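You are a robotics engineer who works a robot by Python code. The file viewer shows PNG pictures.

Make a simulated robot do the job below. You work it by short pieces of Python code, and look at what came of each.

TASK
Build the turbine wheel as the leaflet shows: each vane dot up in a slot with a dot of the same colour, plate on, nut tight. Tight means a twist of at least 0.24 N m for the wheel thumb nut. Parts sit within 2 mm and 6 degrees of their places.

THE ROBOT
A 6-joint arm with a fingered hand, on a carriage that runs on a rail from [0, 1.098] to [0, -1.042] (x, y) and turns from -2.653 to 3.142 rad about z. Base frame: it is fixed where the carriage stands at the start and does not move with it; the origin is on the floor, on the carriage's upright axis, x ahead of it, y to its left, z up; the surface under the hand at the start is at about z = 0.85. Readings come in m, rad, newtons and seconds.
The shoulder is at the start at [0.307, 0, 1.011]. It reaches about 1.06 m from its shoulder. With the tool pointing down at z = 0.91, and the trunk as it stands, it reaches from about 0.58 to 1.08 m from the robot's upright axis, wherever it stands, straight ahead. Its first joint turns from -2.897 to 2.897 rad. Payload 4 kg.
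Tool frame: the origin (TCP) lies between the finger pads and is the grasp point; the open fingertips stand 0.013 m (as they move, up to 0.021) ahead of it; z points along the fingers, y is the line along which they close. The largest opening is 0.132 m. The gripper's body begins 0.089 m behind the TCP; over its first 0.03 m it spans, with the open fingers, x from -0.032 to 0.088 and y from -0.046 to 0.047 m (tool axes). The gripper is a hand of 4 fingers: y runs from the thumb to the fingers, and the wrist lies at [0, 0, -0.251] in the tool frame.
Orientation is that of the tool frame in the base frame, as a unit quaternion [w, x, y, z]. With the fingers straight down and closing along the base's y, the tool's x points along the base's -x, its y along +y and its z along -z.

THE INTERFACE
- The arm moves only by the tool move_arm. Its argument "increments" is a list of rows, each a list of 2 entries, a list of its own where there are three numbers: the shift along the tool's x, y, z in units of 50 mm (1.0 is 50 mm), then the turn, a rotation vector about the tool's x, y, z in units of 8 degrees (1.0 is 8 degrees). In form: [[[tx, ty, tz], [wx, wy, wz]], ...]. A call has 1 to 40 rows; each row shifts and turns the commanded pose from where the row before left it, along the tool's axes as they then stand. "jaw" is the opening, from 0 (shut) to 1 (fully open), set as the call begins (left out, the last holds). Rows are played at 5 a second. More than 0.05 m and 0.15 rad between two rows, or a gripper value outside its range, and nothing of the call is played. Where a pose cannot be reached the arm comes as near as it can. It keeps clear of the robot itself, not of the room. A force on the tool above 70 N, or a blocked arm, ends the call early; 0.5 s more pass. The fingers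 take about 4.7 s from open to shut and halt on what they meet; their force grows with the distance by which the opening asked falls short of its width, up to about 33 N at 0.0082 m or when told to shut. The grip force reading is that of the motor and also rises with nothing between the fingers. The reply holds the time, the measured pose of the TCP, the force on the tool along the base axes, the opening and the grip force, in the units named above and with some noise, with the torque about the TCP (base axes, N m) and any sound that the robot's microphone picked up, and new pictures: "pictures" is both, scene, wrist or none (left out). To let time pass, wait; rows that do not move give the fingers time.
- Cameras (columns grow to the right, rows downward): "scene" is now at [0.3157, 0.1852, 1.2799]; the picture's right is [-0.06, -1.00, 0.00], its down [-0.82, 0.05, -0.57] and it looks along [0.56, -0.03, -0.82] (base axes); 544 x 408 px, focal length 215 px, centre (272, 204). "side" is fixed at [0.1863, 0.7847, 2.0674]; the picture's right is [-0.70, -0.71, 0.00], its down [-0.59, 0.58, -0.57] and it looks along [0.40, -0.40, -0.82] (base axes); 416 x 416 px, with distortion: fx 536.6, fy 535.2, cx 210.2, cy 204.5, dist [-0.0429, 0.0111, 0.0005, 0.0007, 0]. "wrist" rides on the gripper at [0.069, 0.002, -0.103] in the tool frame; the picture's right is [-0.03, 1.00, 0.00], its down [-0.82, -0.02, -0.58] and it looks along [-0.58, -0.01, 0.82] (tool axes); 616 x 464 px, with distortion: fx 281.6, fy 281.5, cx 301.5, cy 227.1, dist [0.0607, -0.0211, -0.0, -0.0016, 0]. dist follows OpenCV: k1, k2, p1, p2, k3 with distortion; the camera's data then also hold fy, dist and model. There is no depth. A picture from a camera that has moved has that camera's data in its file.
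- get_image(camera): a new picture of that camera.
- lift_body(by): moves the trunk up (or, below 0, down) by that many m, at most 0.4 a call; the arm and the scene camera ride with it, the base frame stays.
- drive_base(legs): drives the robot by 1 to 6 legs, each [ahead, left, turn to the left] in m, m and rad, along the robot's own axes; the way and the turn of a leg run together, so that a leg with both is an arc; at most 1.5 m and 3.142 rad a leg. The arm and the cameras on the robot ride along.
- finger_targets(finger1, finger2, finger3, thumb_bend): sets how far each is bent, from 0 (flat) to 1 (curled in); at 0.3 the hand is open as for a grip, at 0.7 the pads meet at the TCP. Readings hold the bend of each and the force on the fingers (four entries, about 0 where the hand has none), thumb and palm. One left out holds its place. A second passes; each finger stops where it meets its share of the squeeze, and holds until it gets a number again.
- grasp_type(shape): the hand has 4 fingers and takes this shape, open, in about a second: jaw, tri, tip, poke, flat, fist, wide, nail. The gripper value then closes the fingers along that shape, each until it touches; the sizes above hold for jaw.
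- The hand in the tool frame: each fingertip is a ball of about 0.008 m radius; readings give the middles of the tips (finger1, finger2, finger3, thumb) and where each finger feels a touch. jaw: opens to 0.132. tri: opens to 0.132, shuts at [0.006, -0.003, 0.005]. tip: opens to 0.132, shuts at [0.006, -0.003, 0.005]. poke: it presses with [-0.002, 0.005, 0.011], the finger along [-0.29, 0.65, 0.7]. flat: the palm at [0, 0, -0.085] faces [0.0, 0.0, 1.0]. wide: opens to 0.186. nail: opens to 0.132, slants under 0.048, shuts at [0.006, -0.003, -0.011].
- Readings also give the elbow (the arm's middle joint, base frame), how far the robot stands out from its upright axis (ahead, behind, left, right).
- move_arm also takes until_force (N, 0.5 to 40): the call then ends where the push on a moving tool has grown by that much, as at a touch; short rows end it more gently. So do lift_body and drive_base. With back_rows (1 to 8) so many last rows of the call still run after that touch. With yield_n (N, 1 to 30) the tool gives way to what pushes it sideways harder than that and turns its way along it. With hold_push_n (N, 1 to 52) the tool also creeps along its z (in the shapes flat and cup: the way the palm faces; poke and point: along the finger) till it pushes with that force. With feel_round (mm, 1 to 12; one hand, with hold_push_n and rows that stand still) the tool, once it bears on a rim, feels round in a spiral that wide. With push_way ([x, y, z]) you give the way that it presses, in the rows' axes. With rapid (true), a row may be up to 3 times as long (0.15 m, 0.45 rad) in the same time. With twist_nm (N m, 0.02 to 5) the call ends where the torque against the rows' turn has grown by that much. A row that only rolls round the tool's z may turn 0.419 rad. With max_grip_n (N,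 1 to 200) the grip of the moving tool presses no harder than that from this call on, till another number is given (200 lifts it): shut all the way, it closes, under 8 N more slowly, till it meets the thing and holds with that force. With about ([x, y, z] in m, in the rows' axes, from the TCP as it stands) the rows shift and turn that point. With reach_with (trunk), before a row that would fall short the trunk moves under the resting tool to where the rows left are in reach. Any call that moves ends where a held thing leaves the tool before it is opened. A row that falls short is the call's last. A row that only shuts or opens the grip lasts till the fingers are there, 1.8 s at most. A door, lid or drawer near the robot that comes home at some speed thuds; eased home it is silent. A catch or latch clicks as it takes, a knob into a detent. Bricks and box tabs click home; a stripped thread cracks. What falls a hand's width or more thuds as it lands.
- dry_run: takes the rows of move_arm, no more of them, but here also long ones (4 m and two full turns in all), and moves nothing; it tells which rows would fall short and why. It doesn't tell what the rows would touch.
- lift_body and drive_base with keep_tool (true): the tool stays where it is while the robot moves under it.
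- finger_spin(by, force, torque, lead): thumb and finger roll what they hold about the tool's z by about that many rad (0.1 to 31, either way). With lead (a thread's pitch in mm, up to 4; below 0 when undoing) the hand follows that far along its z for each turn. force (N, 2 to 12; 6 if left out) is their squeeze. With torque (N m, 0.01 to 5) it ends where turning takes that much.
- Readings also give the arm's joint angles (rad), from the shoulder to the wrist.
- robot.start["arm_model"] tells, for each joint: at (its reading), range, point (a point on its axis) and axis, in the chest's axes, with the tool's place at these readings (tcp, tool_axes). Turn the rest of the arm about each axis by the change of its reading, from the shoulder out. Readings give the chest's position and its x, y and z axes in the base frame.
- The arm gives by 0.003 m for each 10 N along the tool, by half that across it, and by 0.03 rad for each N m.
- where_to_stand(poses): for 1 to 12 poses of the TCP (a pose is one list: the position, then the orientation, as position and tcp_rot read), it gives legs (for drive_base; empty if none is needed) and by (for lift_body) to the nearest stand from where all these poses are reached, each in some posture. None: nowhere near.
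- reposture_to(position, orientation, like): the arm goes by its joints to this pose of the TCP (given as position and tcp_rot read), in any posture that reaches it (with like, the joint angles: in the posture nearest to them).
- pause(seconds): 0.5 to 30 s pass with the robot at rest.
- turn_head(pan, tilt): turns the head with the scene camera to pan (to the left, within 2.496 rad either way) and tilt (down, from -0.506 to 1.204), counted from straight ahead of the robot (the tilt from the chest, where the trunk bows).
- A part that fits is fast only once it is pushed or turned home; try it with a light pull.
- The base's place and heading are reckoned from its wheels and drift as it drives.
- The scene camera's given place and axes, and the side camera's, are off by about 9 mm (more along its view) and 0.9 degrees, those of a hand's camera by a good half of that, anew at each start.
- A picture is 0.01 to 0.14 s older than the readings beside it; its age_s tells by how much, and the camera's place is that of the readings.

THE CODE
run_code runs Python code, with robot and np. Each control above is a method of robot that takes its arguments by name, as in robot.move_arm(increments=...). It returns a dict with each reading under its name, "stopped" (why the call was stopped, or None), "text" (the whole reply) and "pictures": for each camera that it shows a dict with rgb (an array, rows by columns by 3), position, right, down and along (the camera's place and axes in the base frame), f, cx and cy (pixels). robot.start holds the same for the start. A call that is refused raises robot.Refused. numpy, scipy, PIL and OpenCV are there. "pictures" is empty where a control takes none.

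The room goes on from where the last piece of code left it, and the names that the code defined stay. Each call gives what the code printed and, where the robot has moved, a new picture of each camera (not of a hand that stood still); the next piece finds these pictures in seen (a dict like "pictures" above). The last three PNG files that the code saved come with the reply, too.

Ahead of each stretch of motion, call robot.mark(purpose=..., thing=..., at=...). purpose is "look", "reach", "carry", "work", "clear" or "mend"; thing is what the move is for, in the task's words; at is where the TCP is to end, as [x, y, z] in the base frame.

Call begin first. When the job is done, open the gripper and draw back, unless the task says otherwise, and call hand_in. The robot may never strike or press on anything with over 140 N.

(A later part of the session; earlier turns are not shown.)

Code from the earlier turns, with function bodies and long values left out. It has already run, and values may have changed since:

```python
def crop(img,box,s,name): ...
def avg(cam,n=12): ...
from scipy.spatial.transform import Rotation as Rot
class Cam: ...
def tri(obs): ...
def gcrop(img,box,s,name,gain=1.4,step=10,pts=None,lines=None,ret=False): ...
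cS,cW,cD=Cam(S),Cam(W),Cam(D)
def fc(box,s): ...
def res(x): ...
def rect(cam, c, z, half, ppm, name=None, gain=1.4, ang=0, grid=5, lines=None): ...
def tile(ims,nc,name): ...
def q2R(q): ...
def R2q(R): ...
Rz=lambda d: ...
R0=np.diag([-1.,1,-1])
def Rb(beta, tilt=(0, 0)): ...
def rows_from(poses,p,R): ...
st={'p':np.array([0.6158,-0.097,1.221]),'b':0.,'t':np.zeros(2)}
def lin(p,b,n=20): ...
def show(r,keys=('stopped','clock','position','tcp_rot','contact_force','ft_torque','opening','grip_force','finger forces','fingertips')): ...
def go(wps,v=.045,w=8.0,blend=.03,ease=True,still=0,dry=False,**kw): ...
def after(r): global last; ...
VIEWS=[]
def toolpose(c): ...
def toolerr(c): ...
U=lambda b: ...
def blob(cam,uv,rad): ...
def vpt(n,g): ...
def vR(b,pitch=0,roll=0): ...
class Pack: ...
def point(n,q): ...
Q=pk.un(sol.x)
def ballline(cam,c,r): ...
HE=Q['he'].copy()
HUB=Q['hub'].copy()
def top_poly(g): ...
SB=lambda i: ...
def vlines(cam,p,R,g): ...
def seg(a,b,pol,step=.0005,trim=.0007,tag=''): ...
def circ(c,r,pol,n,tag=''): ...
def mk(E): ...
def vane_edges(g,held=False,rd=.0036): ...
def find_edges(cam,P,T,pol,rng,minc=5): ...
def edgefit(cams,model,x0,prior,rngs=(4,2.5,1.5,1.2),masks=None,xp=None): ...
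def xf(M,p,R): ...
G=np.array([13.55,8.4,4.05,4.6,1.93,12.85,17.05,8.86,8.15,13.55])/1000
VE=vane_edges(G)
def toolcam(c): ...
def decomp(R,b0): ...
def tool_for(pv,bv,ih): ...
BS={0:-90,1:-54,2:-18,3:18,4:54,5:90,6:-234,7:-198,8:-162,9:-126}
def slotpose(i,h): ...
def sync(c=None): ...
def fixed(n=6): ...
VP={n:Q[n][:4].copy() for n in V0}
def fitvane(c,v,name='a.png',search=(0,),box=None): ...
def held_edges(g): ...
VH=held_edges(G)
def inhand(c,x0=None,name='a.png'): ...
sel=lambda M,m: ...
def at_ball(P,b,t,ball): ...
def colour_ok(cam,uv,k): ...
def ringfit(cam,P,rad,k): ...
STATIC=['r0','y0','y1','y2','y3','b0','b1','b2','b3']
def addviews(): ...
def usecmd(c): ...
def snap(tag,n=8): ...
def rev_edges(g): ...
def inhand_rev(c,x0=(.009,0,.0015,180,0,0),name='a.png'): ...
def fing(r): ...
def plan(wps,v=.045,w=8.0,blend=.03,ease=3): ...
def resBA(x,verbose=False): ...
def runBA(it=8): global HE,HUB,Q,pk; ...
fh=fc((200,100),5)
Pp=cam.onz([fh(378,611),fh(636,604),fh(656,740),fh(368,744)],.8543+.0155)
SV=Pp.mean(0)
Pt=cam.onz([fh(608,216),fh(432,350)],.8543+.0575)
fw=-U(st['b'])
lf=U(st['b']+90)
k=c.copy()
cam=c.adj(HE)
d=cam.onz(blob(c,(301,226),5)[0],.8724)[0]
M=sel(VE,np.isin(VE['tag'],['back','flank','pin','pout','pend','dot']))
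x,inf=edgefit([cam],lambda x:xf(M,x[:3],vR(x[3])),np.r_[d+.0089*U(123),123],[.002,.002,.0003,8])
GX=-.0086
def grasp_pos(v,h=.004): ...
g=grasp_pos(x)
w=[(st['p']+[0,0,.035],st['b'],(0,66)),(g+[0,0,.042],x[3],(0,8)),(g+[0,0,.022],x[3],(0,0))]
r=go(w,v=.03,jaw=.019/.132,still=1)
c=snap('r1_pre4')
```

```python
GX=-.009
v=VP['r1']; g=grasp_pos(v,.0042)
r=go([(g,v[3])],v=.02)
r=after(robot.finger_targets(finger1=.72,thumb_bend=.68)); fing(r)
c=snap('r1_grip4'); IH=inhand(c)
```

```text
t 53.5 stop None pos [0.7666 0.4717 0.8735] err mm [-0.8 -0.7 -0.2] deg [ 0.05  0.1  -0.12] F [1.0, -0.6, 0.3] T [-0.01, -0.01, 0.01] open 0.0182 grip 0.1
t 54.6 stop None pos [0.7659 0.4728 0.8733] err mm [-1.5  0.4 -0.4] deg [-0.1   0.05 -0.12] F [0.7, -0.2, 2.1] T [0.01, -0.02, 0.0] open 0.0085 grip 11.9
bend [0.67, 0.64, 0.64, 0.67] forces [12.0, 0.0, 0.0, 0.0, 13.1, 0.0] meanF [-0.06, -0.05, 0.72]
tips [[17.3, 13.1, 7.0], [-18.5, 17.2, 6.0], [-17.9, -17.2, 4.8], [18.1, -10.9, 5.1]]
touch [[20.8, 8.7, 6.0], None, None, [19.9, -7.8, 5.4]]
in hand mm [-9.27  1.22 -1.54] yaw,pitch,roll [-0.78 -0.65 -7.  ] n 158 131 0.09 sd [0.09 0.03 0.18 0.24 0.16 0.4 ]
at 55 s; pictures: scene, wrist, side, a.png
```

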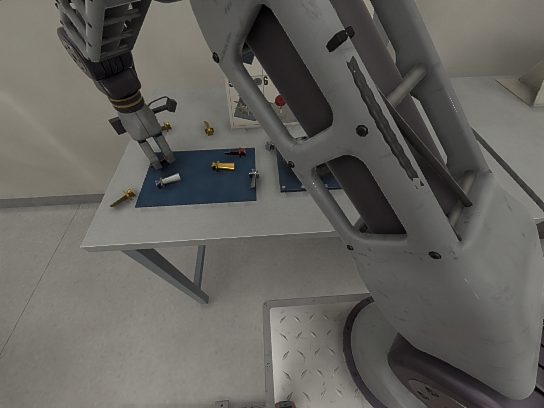

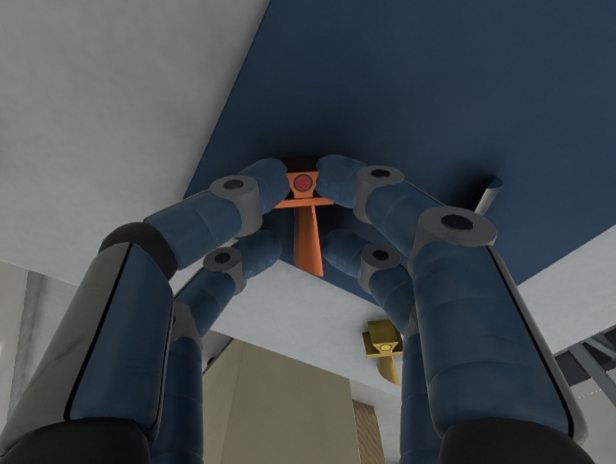

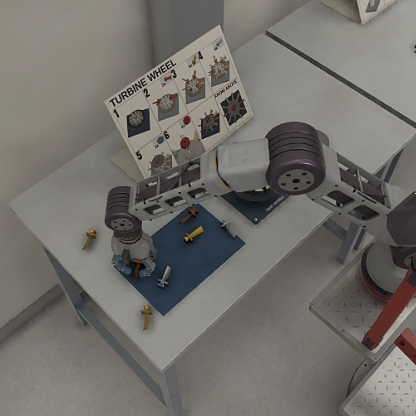

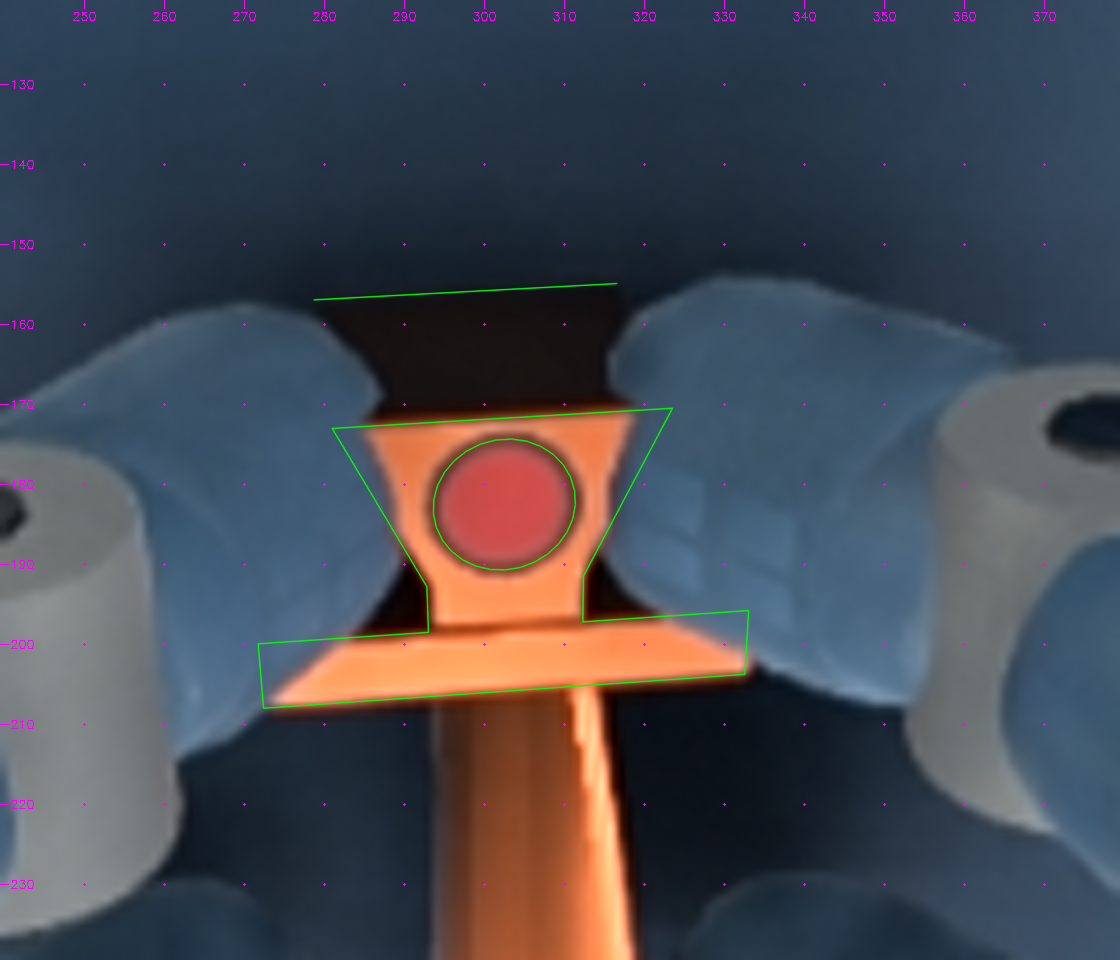

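```python
robot.mark(purpose='carry',thing='red vane',at=[float(v) for v in tool_for(*slotpose(5,-.006),IH)[0]])
r=go([(st['p']+[0,0,.016],st['b'])],v=.008); fing(r)
c=snap('r1_lift'); IH=inhand(c,IH+[0,0,-.001,0,5,0])
```

```text
t 55.8 stop None pos [0.7662 0.4715 0.8898] err mm [-1.2 -0.9  0.1] deg [ 0.05  0.1  -0.12] F [-0.1, -0.7, -0.9] T [0.01, -0.01, -0.01] open 0.0084 grip 12.6
bend [0.66, 0.64, 0.64, 0.68] forces [12.3, 0.2, 0.0, 0.0, 12.9, 0.0] meanF None
tips [[18.3, 14.6, 6.9], [-18.6, 18.7, 6.0], [-17.9, -17.2, 4.8], [17.4, -8.9, 3.9]]
touch [[20.5, 10.7, 6.5], None, None, [18.9, -6.8, 3.9]]
in hand mm [-8.95  2.85 -2.77] yaw,pitch,roll [ -0.7    1.6  -10.82] n 152 129 0.1 sd [0.08 0.03 0.17 0.22 0.12 0.3 ]
at 56 s; pictures: scene, wrist, side, a.png
```

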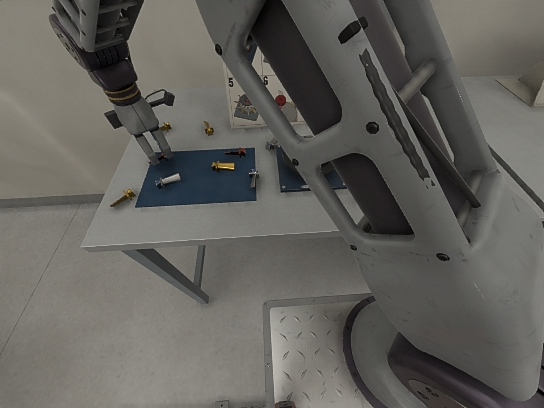

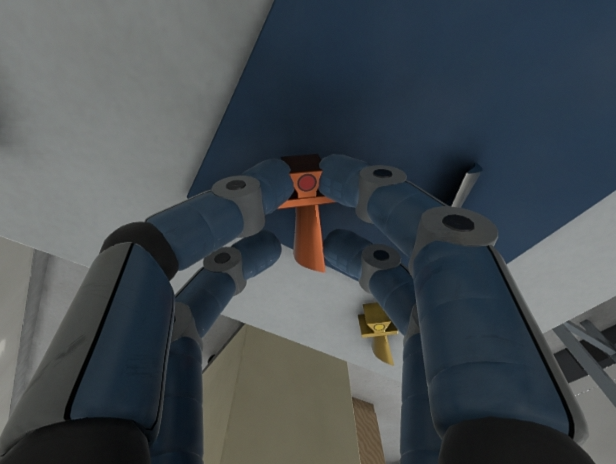

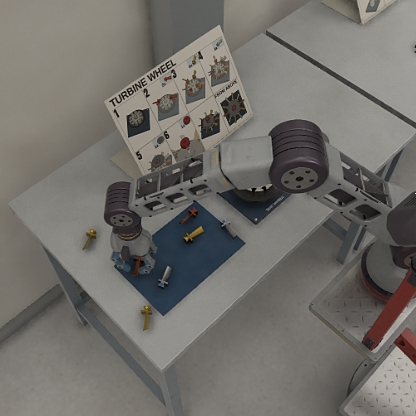

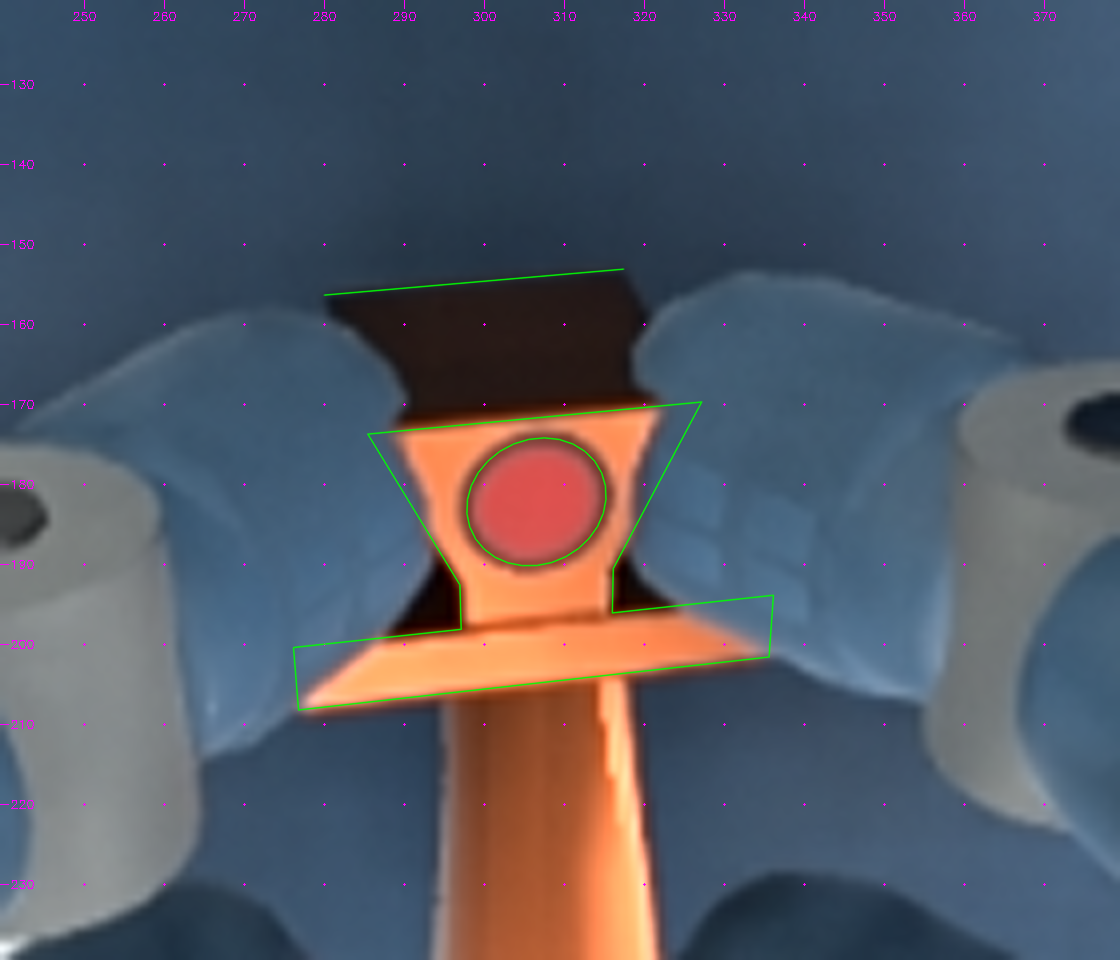

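```python
r=after(robot.pause(seconds=.6)); fing(r)
c=snap('r1_lift'); IH=inhand(c,IH)
```

```text
t 56.4 stop None pos [0.7663 0.4715 0.8897] err mm [-1.1 -0.9  0. ] deg [ 0.05  0.1  -0.12] F [0.4, 0.6, -0.4] T [-0.01, 0.01, -0.01] open 0.0084 grip 12.7
bend [0.66, 0.64, 0.64, 0.68] forces [12.3, 0.2, 0.1, 0.0, 13.0, 0.0] meanF [0.16, -0.09, -0.35]
tips [[18.3, 14.6, 6.9], [-18.6, 18.7, 6.0], [-17.9, -17.2, 4.8], [17.4, -8.9, 3.9]]
touch [[20.3, 10.1, 6.2], None, None, [18.6, -6.6, 4.0]]
in hand mm [-8.93  2.85 -2.81] yaw,pitch,roll [ -0.77   1.61 -10.92] n 153 134 0.09 sd [0.08 0.03 0.16 0.22 0.12 0.3 ]
at 56 s; pictures: scene, wrist, side, a.png
```

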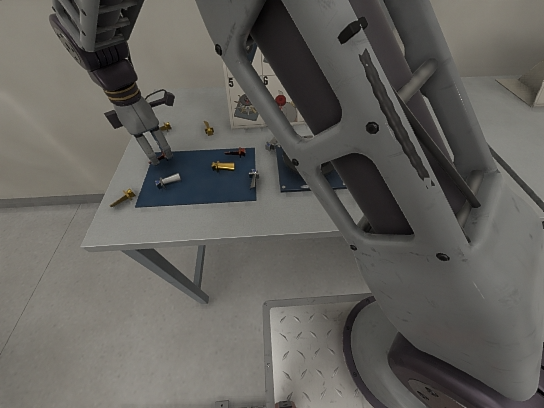

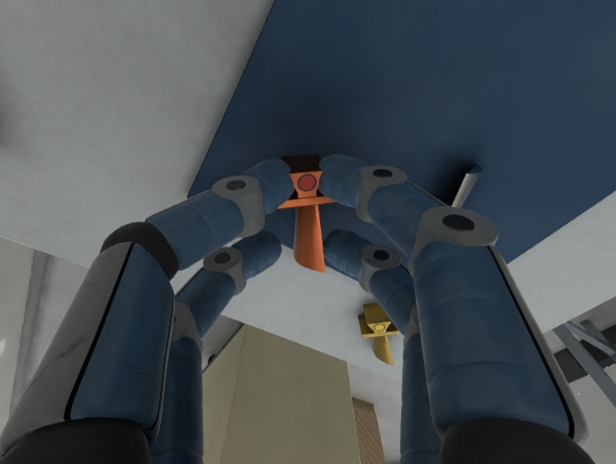

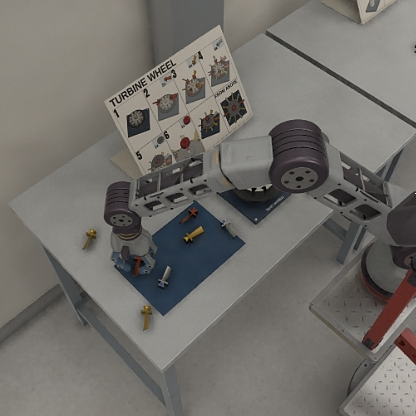

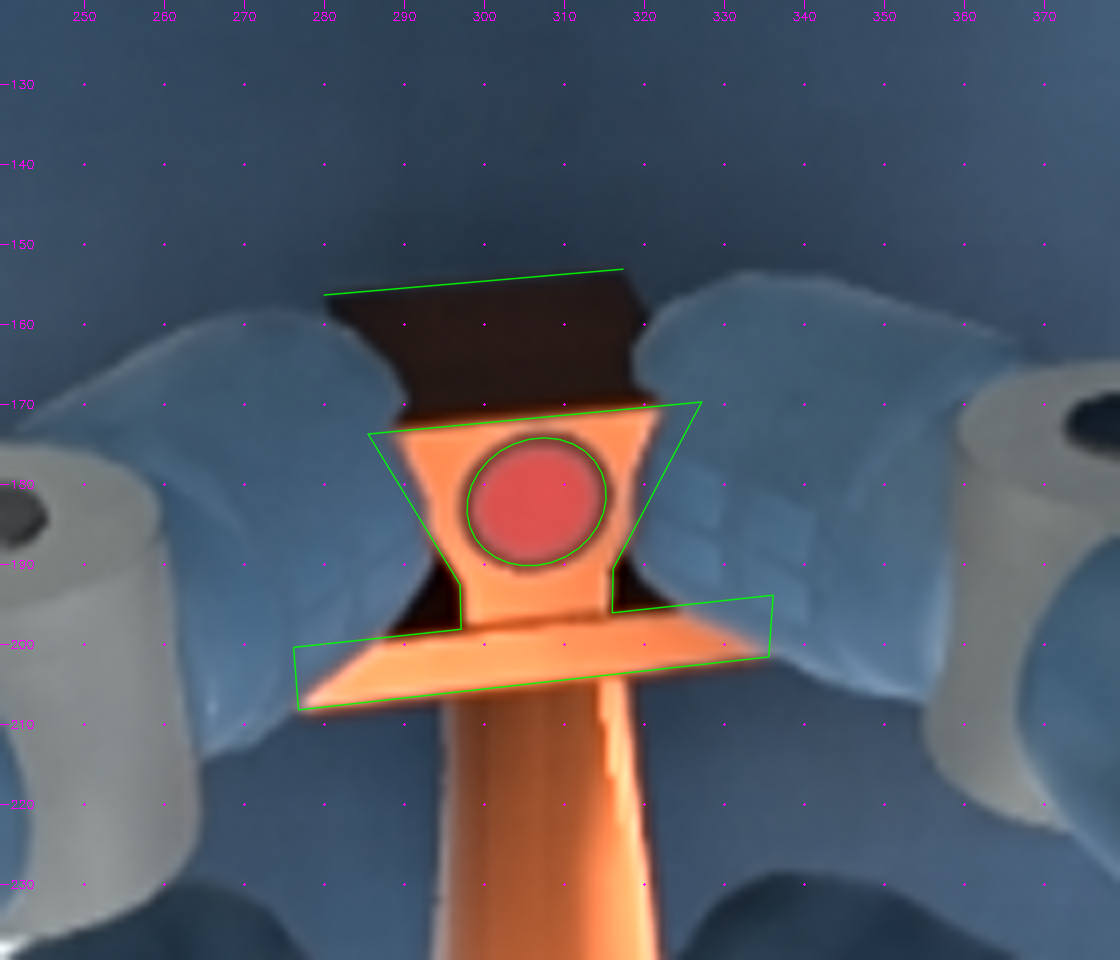

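```python
HV=.017
T=tool_for(*slotpose(5,.008),IH); print(T)
p=st['p'].copy(); m=p+(T[0]-p)*.27; m[2]=.900
r=go([(m,st['b']+(T[1]-st['b'])*.3,T[2]*.3)],v=.014,ease=5); fing(r)
c=snap('r1_mid'); I2=inhand(c,IH)
if not r['stopped'] and abs(I2[2]-IH[2])<.0005 and abs(I2[3:]-IH[3:]).max()<1.5:
    r=go([(T[0]+[0,.05,.006],T[1]+3,T[2]),T],v=.016,ease=6,still=1); fing(r)
    c=snap('s5_hover'); I2=inhand(c,I2)
IH=I2
```

```text
(array([0.7333, 0.141 , 0.9419]), np.float64(90.8011135647992), array([-10.8997,  -1.7389]))
t 58.9 stop None pos [0.7561 0.3822 0.9   ] err mm [-2.1 -0.7  0. ] deg [0.22 0.23 0.17] F [0.9, 0.0, -0.7] T [0.02, 0.01, -0.02] open 0.0084 grip 12.5
bend [0.66, 0.64, 0.64, 0.68] forces [12.2, 0.2, 0.0, 0.0, 12.9, 0.0] meanF None
tips [[18.3, 14.6, 6.9], [-18.6, 18.7, 6.0], [-17.9, -17.2, 4.8], [17.4, -8.9, 3.9]]
touch [[20.0, 9.8, 5.6], None, None, [19.1, -5.9, 3.5]]
in hand mm [-8.87  2.92 -2.97] yaw,pitch,roll [ -0.53   1.71 -10.66] n 153 133 0.1 sd [0.08 0.03 0.17 0.22 0.11 0.3 ]
t 63.4 stop None pos [0.7327 0.1403 0.9413] err mm [-0.6 -0.7 -0.6] deg [-0.02 -0.04  0.18] F [-0.2, -0.3, -0.3] T [0.01, -0.03, 0.0] open 0.0084 grip 12.5
bend [0.66, 0.64, 0.64, 0.68] forces [12.3, 0.2, 0.0, 0.0, 13.0, 0.1] meanF None
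tips [[18.3, 14.6, 6.9], [-18.6, 18.7, 6.0], [-17.9, -17.2, 4.8], [17.4, -8.9, 3.9]]
touch [[19.9, 10.3, 5.8], None, None, [19.4, -6.4, 3.5]]
in hand mm [-8.02  2.8  -4.94] yaw,pitch,roll [ -1.53   2.83 -11.33] n 146 116 0.2 sd [0.11 0.04 0.23 0.26 0.13 0.32]
at 63 s; pictures: scene, wrist, side, a.png
```

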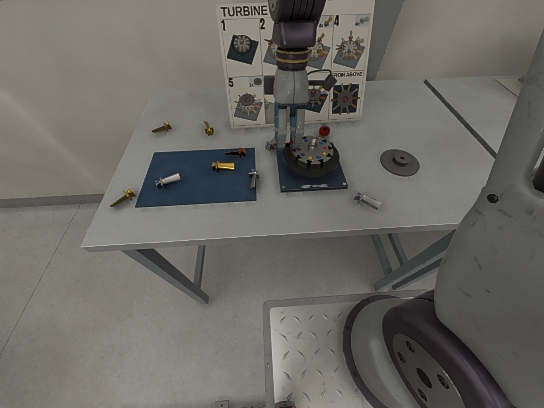

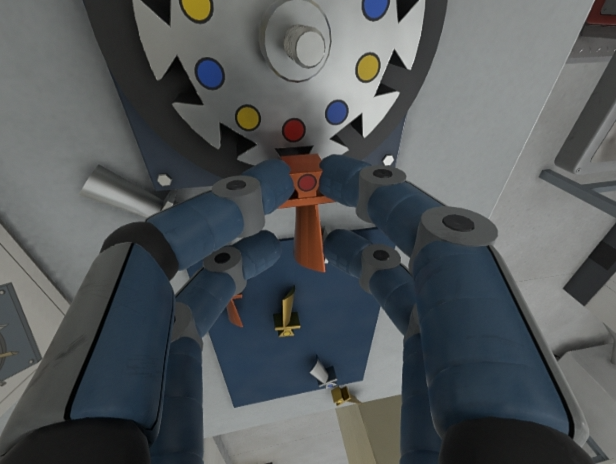

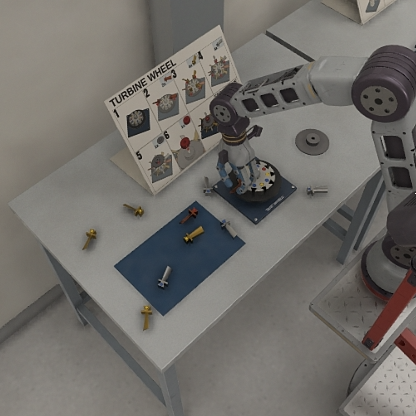

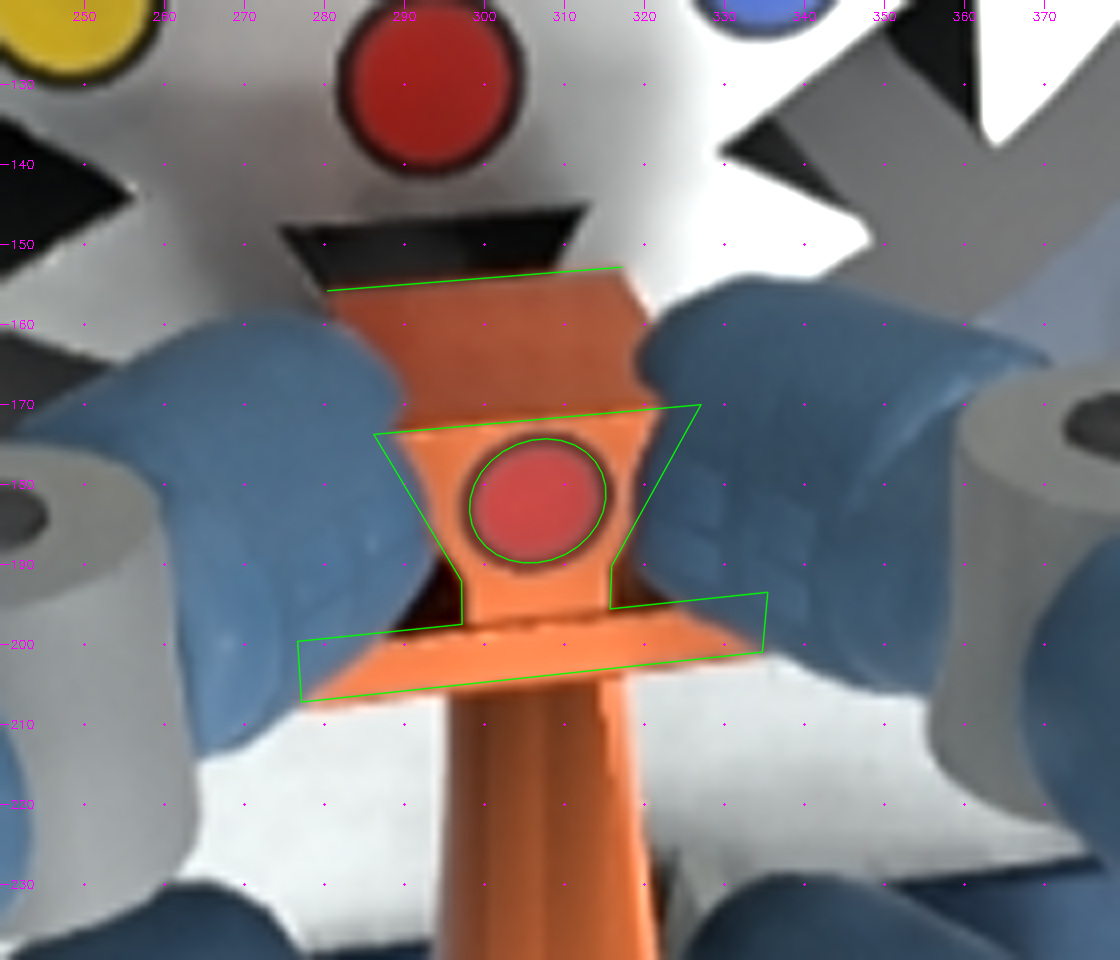

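```python
cH=c
for i,v in enumerate(VIEWS):
    if i>=24: print(i,v.tag)
# edge position of the same edges under different light
for gam in (1.,1.6,2.2):
    out=[]
    for v in (VIEWS[-3],VIEWS[-2],VIEWS[-1]):
        k=toolcam(v); k.rgb=(v.rgb/128)**gam*128/gam**.5
        x=np.array([-.0089,.00287,-.00285,-.7,1.65,-10.8]); M=xf(VH,x[:3],vR(*x[3:])); pol=np.where(M['pol']==9,9,0)
        q,n,ok,m=find_edges(k,M['P'],M['T'],pol,1.5,2); e=((q-k.proj(M['P']))*n).sum(1)*np.where(abs(M['pol'])==1,M['pol'],1)
        out.append({t:round(float(np.median(e[ok&(M['tag']==t)])),2) for t in ('back','bot','pin','pout','dot','neck')})
    print(gam); [print('  ',o) for o in out]
gcrop(cH.rgb,(130,0,460,290),4,'a.png',gain=1.3)
gcrop(VIEWS[26].rgb,(260,125,340,260),9,'b.png',gain=1.7)
```

```text
24 r1_stand
25 r1_tipped
26 r1_pre4
27 r1_grip4
28 r1_lift
29 r1_lift
30 r1_mid
31 s5_hover
1.0
   {'back': -0.1, 'bot': 0.0, 'pin': 0.6, 'pout': 0.0, 'dot': 0.0, 'neck': 0.4}
   {'back': -0.1, 'bot': -0.1, 'pin': 0.6, 'pout': 0.1, 'dot': 0.0, 'neck': 0.3}
   {'back': 0.1, 'bot': -0.4, 'pin': 0.4, 'pout': -0.25, 'dot': 0.0, 'neck': 0.55}
1.6
   {'back': 0.1, 'bot': -0.1, 'pin': 0.8, 'pout': 0.1, 'dot': -0.1, 'neck': 0.5}
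   {'back': 0.1, 'bot': -0.2, 'pin': 0.8, 'pout': 0.2, 'dot': 0.0, 'neck': 0.45}
   {'back': 0.1, 'bot': -0.3, 'pin': 0.55, 'pout': -0.3, 'dot': 0.0, 'neck': 0.65}
2.2
   {'back': 0.2, 'bot': -0.2, 'pin': 1.0, 'pout': 0.2, 'dot': -0.1, 'neck': 0.65}
   {'back': 0.2, 'bot': -0.3, 'pin': 1.0, 'pout': 0.3, 'dot': -0.1, 'neck': 0.55}
   {'back': 0.1, 'bot': -0.1, 'pin': 0.7, 'pout': -0.3, 'dot': -0.1, 'neck': 0.8}
at 63 s; pictures: a.png, b.png
```

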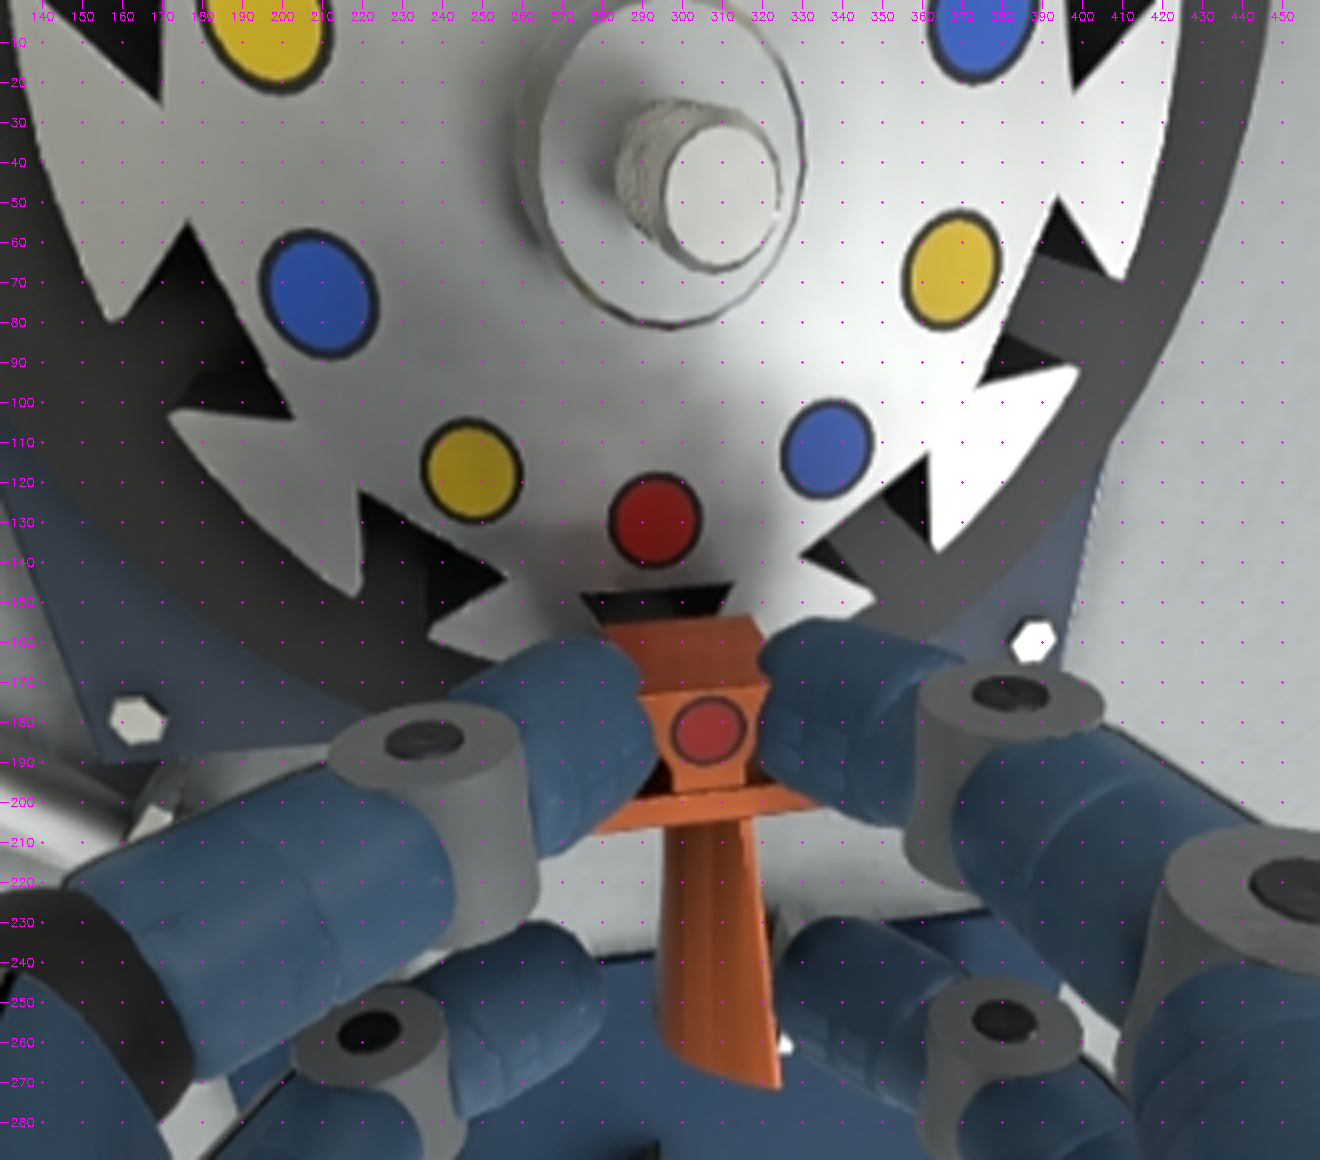

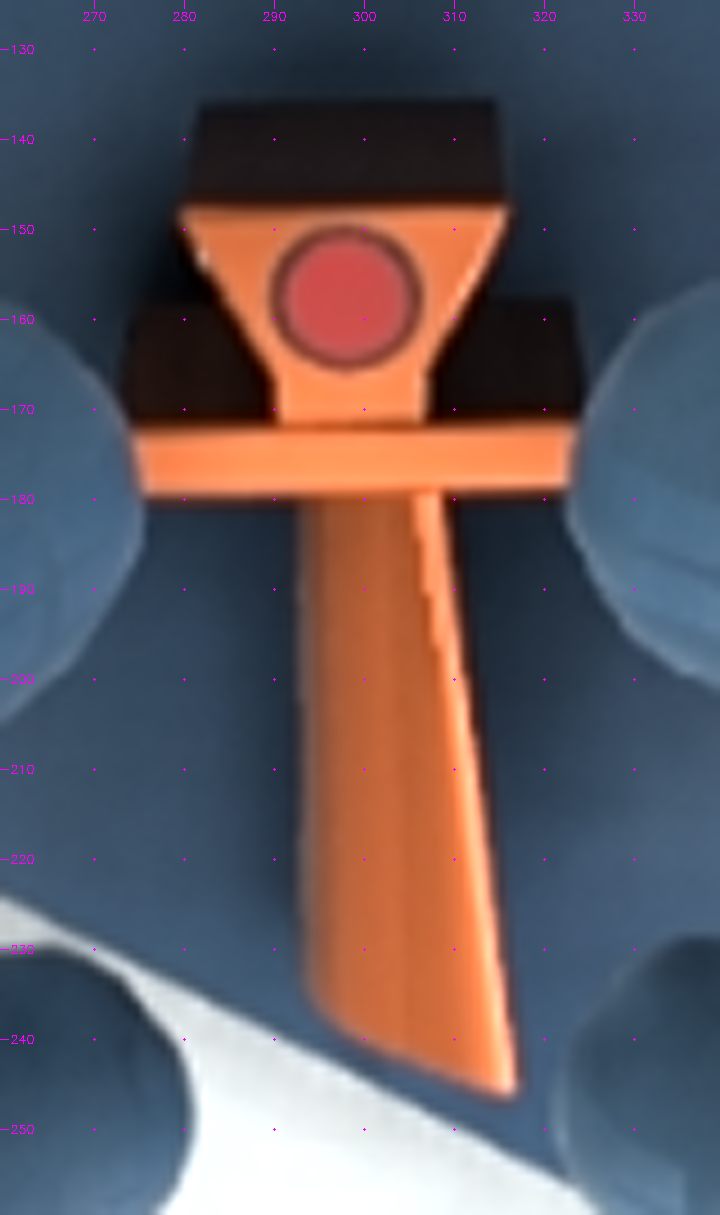

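```python
NM=['a','wb','wn','xn','ti','to','wp','H','xd','wbb','ab','rd','dz','Hp','xt','y0','z0','y1','z1','y2','z2']
g0=np.array([13.55,8.4,4.05,4.6,1.93,1.93,12.85,17.05,8.86,8.15,13.55,3.6,0.3,17.5,44.3,4.5,-.5,9.5,-3,1,-8])/1000
def vedges(g,held=False):
    a,wb,wn,xn,ti,to,wp,H,xd,wbb,ab,rd,dz,Hp,xt,y0,z0,y1,z1,y2,z2=g; E=[]
    E+=seg([-a,wb,0],[-a,-wb,0],0,24,.002 if held else .001,'back')
    E+=seg([-ab,wbb,-H],[-ab,-wbb,-H],0,24,.0012,'bot')
    for s in (1,-1):
        if not held:
            E+=seg([-xn,s*wn,0],[-a,s*wb,0],s,14,.001,'flank')
            E+=seg([to,s*wp,dz],[-ti,s*wp,dz],0,5,.001,tag='pend')
            E+=seg([-ti,s*.0085,-Hp],[-ti,s*wp,-Hp],0,6,tag='pbot')
        E+=seg([-ti,s*wn,0],[-xn,s*wn,0],s,4,.0008,'neck')
        E+=seg([-ti,s*(.0085 if held else wp),dz],[-ti,s*(wn+.0005),dz],s,6 if held else 12,tag='pin')
        E+=seg([to,s*.0055,dz],[to,s*(.012 if held else wp),dz],0,12,tag='pout')
        f=(.7,1) if held else (.2,.9); A=np.array([-a,s*wb,0]);B=np.array([-ab,s*wbb,-H])
        E+=seg(A+(B-A)*f[0],A+(B-A)*f[1],0,5 if held else 8,tag='vert')
    E+=circ([-xd,0,0],rd,9,36,'dot')
    E+=seg([.002,y0,z0],[xt,y1,z1],0,30,.0015,'btop')
    E+=seg([xt,y1,z1],[xt,y2,z2],0,20,.001,'btip')
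    return mk(E)
UP=[(2,Q['r1'][:4]),(3,Q['r1'][:4]),(6,np.r_[.7055,.378,.8724,-143.45]),(26,VP['r1']),(2,Q['y0'][:4]),(3,Q['y0'][:4]),(10,Q['y0'][:4]),(1,Q['b1'][:4]),(21,Q['y0'][:4]),(22,Q['y0'][:4])]
g=g0.copy(); poses=[u[1].copy() for u in UP]
for it in range(3):
    ks=[]
    for j,(i,_) in enumerate(UP):
        cam=VIEWS[i].adj(HE).adj(Q.get('v%d'%i,np.zeros(6))); M=vedges(g)
        if it==0: M=sel(M,~np.isin(M['tag'],['btop','btip']))
        x,inf=edgefit([cam],lambda x:xf(M,x[:3],vR(x[3])),poses[j],[.002,.002,.0002,3],xp=UP[j][1]); poses[j]=x
        k=cam.copy(); k.pos=vR(x[3]).T@(cam.pos-x[:3]); k.R=vR(x[3]).T@cam.R; ks.append(k)
        if it==2: print(i,x,inf['n'],inf['inl'],{t:v[0] for t,v in inf['by'].items()})
    g,inf=edgefit(ks,vedges,g,np.r_[[.0003]*14,[.0015]*7],rngs=(3,2,1.2),xp=g0)
print(dict(zip(NM,(g*1000).round(2))),inf['n'],inf['inl'])
G2=g; VE=vedges(G2); VH=vedges(G2,True)
def hedges(s,slots=range(10),dots=range(10)):
    rb,wb,rn,wn,rdot,rr=s; E=[]
    for i in slots:
        R=Rz(-90+36*i); e=seg([rb,wb,0],[rb,-wb,0],-1,16,.0012,'sback')
        for sg in (1,-1): e+=seg([rn,sg*wn,0],[rb,sg*wb,0],-sg,10,.0012,'sflank')
        E+=[(R@p,R@t,po,tg) for p,t,po,tg in e]
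    for i in dots: E+=circ(rdot*U(-90+36*i),rr,9,24,'hdot')
    return mk(E)
s0=np.array([.0408,.009,.0517,.004,.033,.005])
cam=cH.adj(HE)
M=hedges(s0,[2,3,4,6,7,8],[2,3,4,5,6,7,8])
x,inf=edgefit([cam],lambda x:xf(M,x[:3],vR(*x[3:6])),np.r_[HUB[:4],0,0],[.002,.002,.002,1,.3,.3],rngs=(6,4,2.5,1.5))
x,inf=edgefit([cam],lambda x:xf(hedges(x[6:],[2,3,4,6,7,8],[2,3,4,5,6,7,8]),x[:3],vR(*x[3:6])),np.r_[x,s0],np.r_[.002,.002,.002,1,.3,.3,.0005,.0005,1e-6,.0005,1e-6,.0003],rngs=(2,1.5,1.2))
print(x[:6],x[6:]*1000,inf['n'],inf['inl'],inf['med']); SL=x[6:].copy()
```

```text
2 [   0.6615    0.355     0.8718 -144.3099] 251 243 {'pin': 0.09, 'vert': 0.1, 'pbot': 0.01, 'flank': -0.11, 'pout': 0.09, 'dot': -0.01, 'bot': -0.0, 'btop': 0.01, 'btip': 0.33, 'neck': -0.1, 'back': 0.05, 'pend': -0.11}
3 [   0.6613    0.355     0.8722 -144.1677] 244 235 {'pin': -0.1, 'vert': 0.11, 'flank': -0.1, 'pout': -0.1, 'pbot': 0.0, 'dot': 0.1, 'bot': -0.0, 'btop': 0.05, 'btip': 0.1, 'neck': 0.3, 'back': 0.0, 'pend': -0.05}
6 [   0.7056    0.3779    0.8719 -143.3213] 248 233 {'pin': -0.1, 'vert': 0.16, 'flank': -0.1, 'pout': 0.1, 'pbot': -0.07, 'dot': -0.0, 'bot': -0.0, 'btop': -0.0, 'btip': 0.16, 'neck': -0.0, 'back': 0.15, 'pend': -0.25}
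26 [  0.7725   0.4648   0.8725 124.1902] 243 234 {'pin': -0.0, 'vert': -0.1, 'pbot': -0.07, 'flank': -0.0, 'pout': -0.04, 'dot': -0.0, 'bot': -0.0, 'btop': -0.0, 'btip': -0.09, 'neck': 0.2, 'back': -0.0}
2 [  0.7346   0.3215   0.872  -98.2133] 254 239 {'pin': 0.0, 'vert': -0.17, 'pbot': -0.0, 'flank': -0.14, 'pout': -0.09, 'dot': -0.0, 'bot': -0.0, 'btop': 0.0, 'btip': 0.0, 'neck': -0.09, 'back': -0.16, 'pend': -0.14}
3 [  0.7346   0.3216   0.8721 -98.1443] 224 207 {'pin': 0.11, 'vert': -0.2, 'flank': -0.01, 'pout': -0.15, 'pbot': -0.1, 'dot': -0.01, 'bot': 0.07, 'btop': -0.01, 'btip': -0.09, 'neck': -0.11, 'back': -0.1, 'pend': -0.01}
10 [  0.7346   0.3216   0.8721 -97.9214] 251 247 {'pin': 0.0, 'vert': -0.0, 'pbot': 0.05, 'flank': 0.1, 'pout': 0.1, 'dot': 0.0, 'bot': -0.0, 'btop': -0.01, 'btip': 0.01, 'neck': -0.2, 'back': -0.1, 'pend': -0.0}
1 [  0.8133   0.177    0.8686 -39.8962] 243 204 {'pin': -0.0, 'vert': 0.0, 'pbot': -0.17, 'flank': 0.11, 'pout': -0.1, 'dot': -0.3, 'bot': -0.1, 'btop': 0.31, 'btip': -0.0, 'neck': -0.09, 'back': 0.1, 'pend': 0.01}
21 [  0.7346   0.3226   0.8726 -98.154 ] 251 211 {'pin': 0.0, 'vert': -0.01, 'pbot': 0.05, 'flank': 0.09, 'pout': -0.05, 'dot': -0.04, 'bot': 0.12, 'btop': -0.0, 'btip': -0.0, 'neck': -0.46, 'back': 0.26, 'pend': -0.21}
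22 [  0.7345   0.3226   0.8725 -98.2024] 254 220 {'pin': -0.05, 'vert': -0.1, 'pbot': 0.0, 'flank': 0.0, 'pout': -0.0, 'dot': -0.09, 'bot': 0.01, 'btop': -0.01, 'btip': -0.04, 'neck': 0.1, 'back': 0.4, 'pend': 0.0}
{'a': np.float64(13.51), 'wb': np.float64(8.46), 'wn': np.float64(3.9), 'xn': np.float64(4.46), 'ti': np.float64(1.84), 'to': np.float64(2.02), 'wp': np.float64(12.84), 'H': np.float64(17.15), 'xd': np.float64(8.76), 'wbb': np.float64(8.1), 'ab': np.float64(13.47), 'rd': np.float64(3.57), 'dz': np.float64(-0.13), 'Hp': np.float64(17.07), 'xt': np.float64(43.73), 'y0': np.float64(4.79), 'z0': np.float64(-0.08), 'y1': np.float64(9.2), 'z1': np.float64(0.91), 'y2': np.float64(-0.69), 'z2': np.float64(-5.31)} 2464 2268
[ 0.7308  0.0775  0.9136 -0.042   0.0504 -0.0073] [40.666   8.94   51.7     3.4338 33.      4.9772] 309 276 0.10360504200549542
at 63 s; pictures: none, as the robot has not moved
```

```python
RP=.05455
def vlines(cam,p,R,g=None):
    a,wb,wn,xn,ti,to,wp,H,xd,wbb,ab,rd,dz,Hp,xt,y0,z0,y1,z1,y2,z2=G2
    T=top_poly(G); t=np.linspace(0,2*np.pi,30); C=np.c_[-xd+rd*np.cos(t),rd*np.sin(t),0*t]
    return [cam.proj(np.array(L)@R.T+p) for L in (T,C,[[-a,wb,0],[-ab,wbb,-H],[-ab,-wbb,-H],[-a,-wb,0]],[[.002,y0,z0],[xt,y1,z1],[xt,y2,z2]])]
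def inhand(c,x0=None,name='a.png',wide=True):
    k=toolcam(c); best=None
    if x0 is None:
        ft=np.array(c.read['fingertips']); x0=(-.018-GX,(ft[0,1]+ft[3,1])/2,-.001,0,2,-np.degrees((ft[0,2]-ft[3,2])/.02))
    starts=[np.zeros(6)]
    if wide: starts+=[s*np.eye(6)[j]*d for j,d in ((0,.0012),(1,.0012),(3,3),(4,4),(5,5)) for s in (1,-1)]
    for d in starts:
        x,inf=edgefit([k],lambda x:xf(VH,x[:3],vR(*x[3:])),np.array(x0)+d,[.003,.003,.002,8,8,8],rngs=(6,4,2.5,1.5,1.2),xp=x0)
        if best is None or inf['inl']>best[1]['inl']: best=(x,inf)
    x,inf=best; c.ihq=inf['inl']
    print('in hand mm',(x[:3]*1000).round(2),'yaw,pitch,roll',x[3:].round(2),'n',inf['n'],inf['inl'],round(inf['med'],2))
    if name: gcrop(c.rgb,(235,125,375,290),6,name,gain=1.8,lines=vlines(k,x[:3],vR(*x[3:])))
    return x
FILLED=[]
def fithub(c,i=None):
    cam=c.adj(HE); M=hedges(SL,[j for j in range(10) if j not in FILLED])
    x,inf=edgefit([cam],lambda x:xf(M,x[:3],vR(*x[3:6])),np.r_[HUB[:4],0,0],[.002,.002,.001,1,.15,.15],rngs=(6,4,2.5,1.5,1.2))
    print('hub off mm',((x[:3]-HUB[:3])*1000).round(2),'yaw,tilt',x[3:].round(2),inf['n'],inf['inl']); return x
def slotline(cam,hx,i):
    rb,wb,rn,wn=SL[:4]; return cam.proj(np.array([[rn,wn,0],[rb,wb,0],[rb,-wb,0],[rn,-wn,0]])@Rz(BS[i]).T@vR(*hx[3:]).T+hx[:3])
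def align(c,i,ih,name='a.png',wide=False):
    ih=inhand(c,ih,name=None,wide=wide); hx=fithub(c,i)
    Rh=Rb(c.st['b'],c.st['t'])@R0; pv=c.st['p']+Rh@ih[:3]; Rv=Rh@vR(*ih[3:])
    Rs=vR(*hx[3:])@Rz(BS[i]); rb_=np.array([-.009,0,-HV])
    off=Rs.T@(pv+Rv@rb_-hx[:3])-[RP-.009,0,0]; ang=Rot.from_matrix(Rs.T@Rv).as_euler('ZYX',degrees=True)
    print('root bottom against slot: radial, side, height mm',(off*1000).round(2),'yaw,pitch,roll',ang.round(2))
    cam=c.adj(HE)
    if name: gcrop(c.rgb,(235,110,375,290),6,name,gain=1.5,lines=vlines(cam,pv,Rv)+[slotline(cam,hx,i)])
    return ih,hx,off,ang
def target(hx,i,h,ih): b=BS[i]+hx[3]; return tool_for(hx[:3]+RP*U(b)+[0,0,HV+h],b,ih)
for v in VIEWS[-5:]: I2=inhand(v,[-.0089,.00287,-.00285,-.7,1.65,-10.8],name=None)
IH,HX,off,ang=align(cH,5,I2)
print(target(HX,5,.001,IH),st)
```

```text
in hand mm [-9.5   1.34 -1.18] yaw,pitch,roll [-0.05 -0.86 -5.89] n 184 169 0.09
in hand mm [-9.41  2.87 -1.88] yaw,pitch,roll [ -0.52   1.19 -10.32] n 187 169 0.1
in hand mm [-9.42  2.87 -1.87] yaw,pitch,roll [ -0.51   1.2  -10.41] n 187 171 0.1
in hand mm [-9.48  2.9  -1.75] yaw,pitch,roll [ -0.52   1.16 -10.45] n 188 165 0.1
in hand mm [-9.72  2.91 -1.25] yaw,pitch,roll [ -0.52   1.63 -10.77] n 186 165 0.18
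in hand mm [-9.72  2.91 -1.25] yaw,pitch,roll [ -0.52   1.63 -10.76] n 186 164 0.18
hub off mm [ 0.61  0.01 -0.79] yaw,tilt [-0.04  0.04 -0.  ] 334 302
root bottom against slot: radial, side, height mm [-0.78  0.56 10.3 ] yaw,pitch,roll [ 0.48 -0.03  0.11]
(array([0.7339, 0.1417, 0.9326]), np.float64(90.32397832862307), array([-10.7466,  -1.7121])) {'p': array([0.7333, 0.141 , 0.9419]), 'b': np.float64(90.8011135647992), 't': array([-10.8997,  -1.7389])}
at 63 s; pictures: a.png
```

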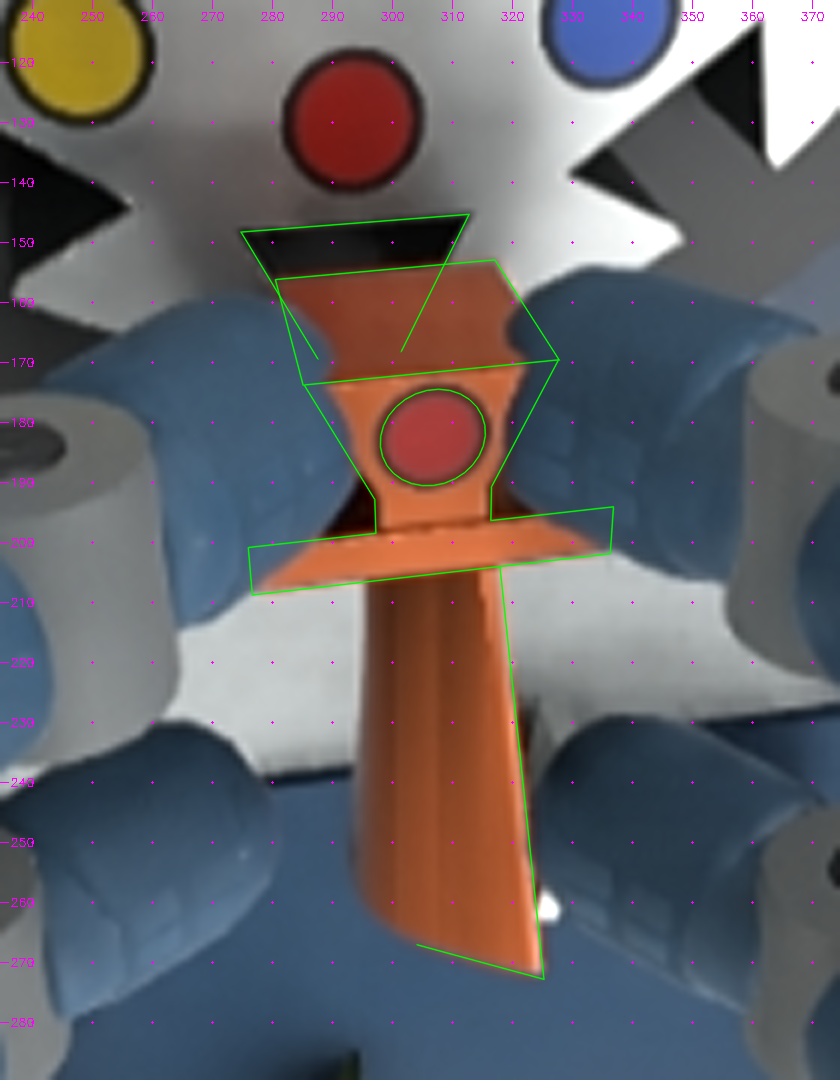

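```python
IH=np.array([-.00952,.0029,-.00165,-.52,1.3,-10.5])
r=go([target(HX,5,.002,IH)],v=.008,ease=2,still=1)
c=snap('s5_near'); I2,HX,off,ang=align(c,5,IH)
print(target(HX,5,.002,IH)[0]-st['p'])
```

```text
t 64.4 stop None pos [0.7335 0.1417 0.9325] err mm [-0.5  0.2 -1.4] deg [ 0.29 -0.11  0.1 ] F [-0.4, -0.3, -0.5] T [-0.03, -0.02, 0.01] open 0.0084 grip 12.8
in hand mm [-9.49  2.93 -1.65] yaw,pitch,roll [ -0.48   1.4  -10.72] n 187 170 0.12
hub off mm [ 0.72  0.63 -0.56] yaw,tilt [ 0.04  0.1  -0.16] 331 273
root bottom against slot: radial, side, height mm [-0.62  0.01  1.92] yaw,pitch,roll [-0.02 -0.07 -0.32]
[0.     0.0006 0.0002]
at 64 s; pictures: scene, wrist, side, a.png
```

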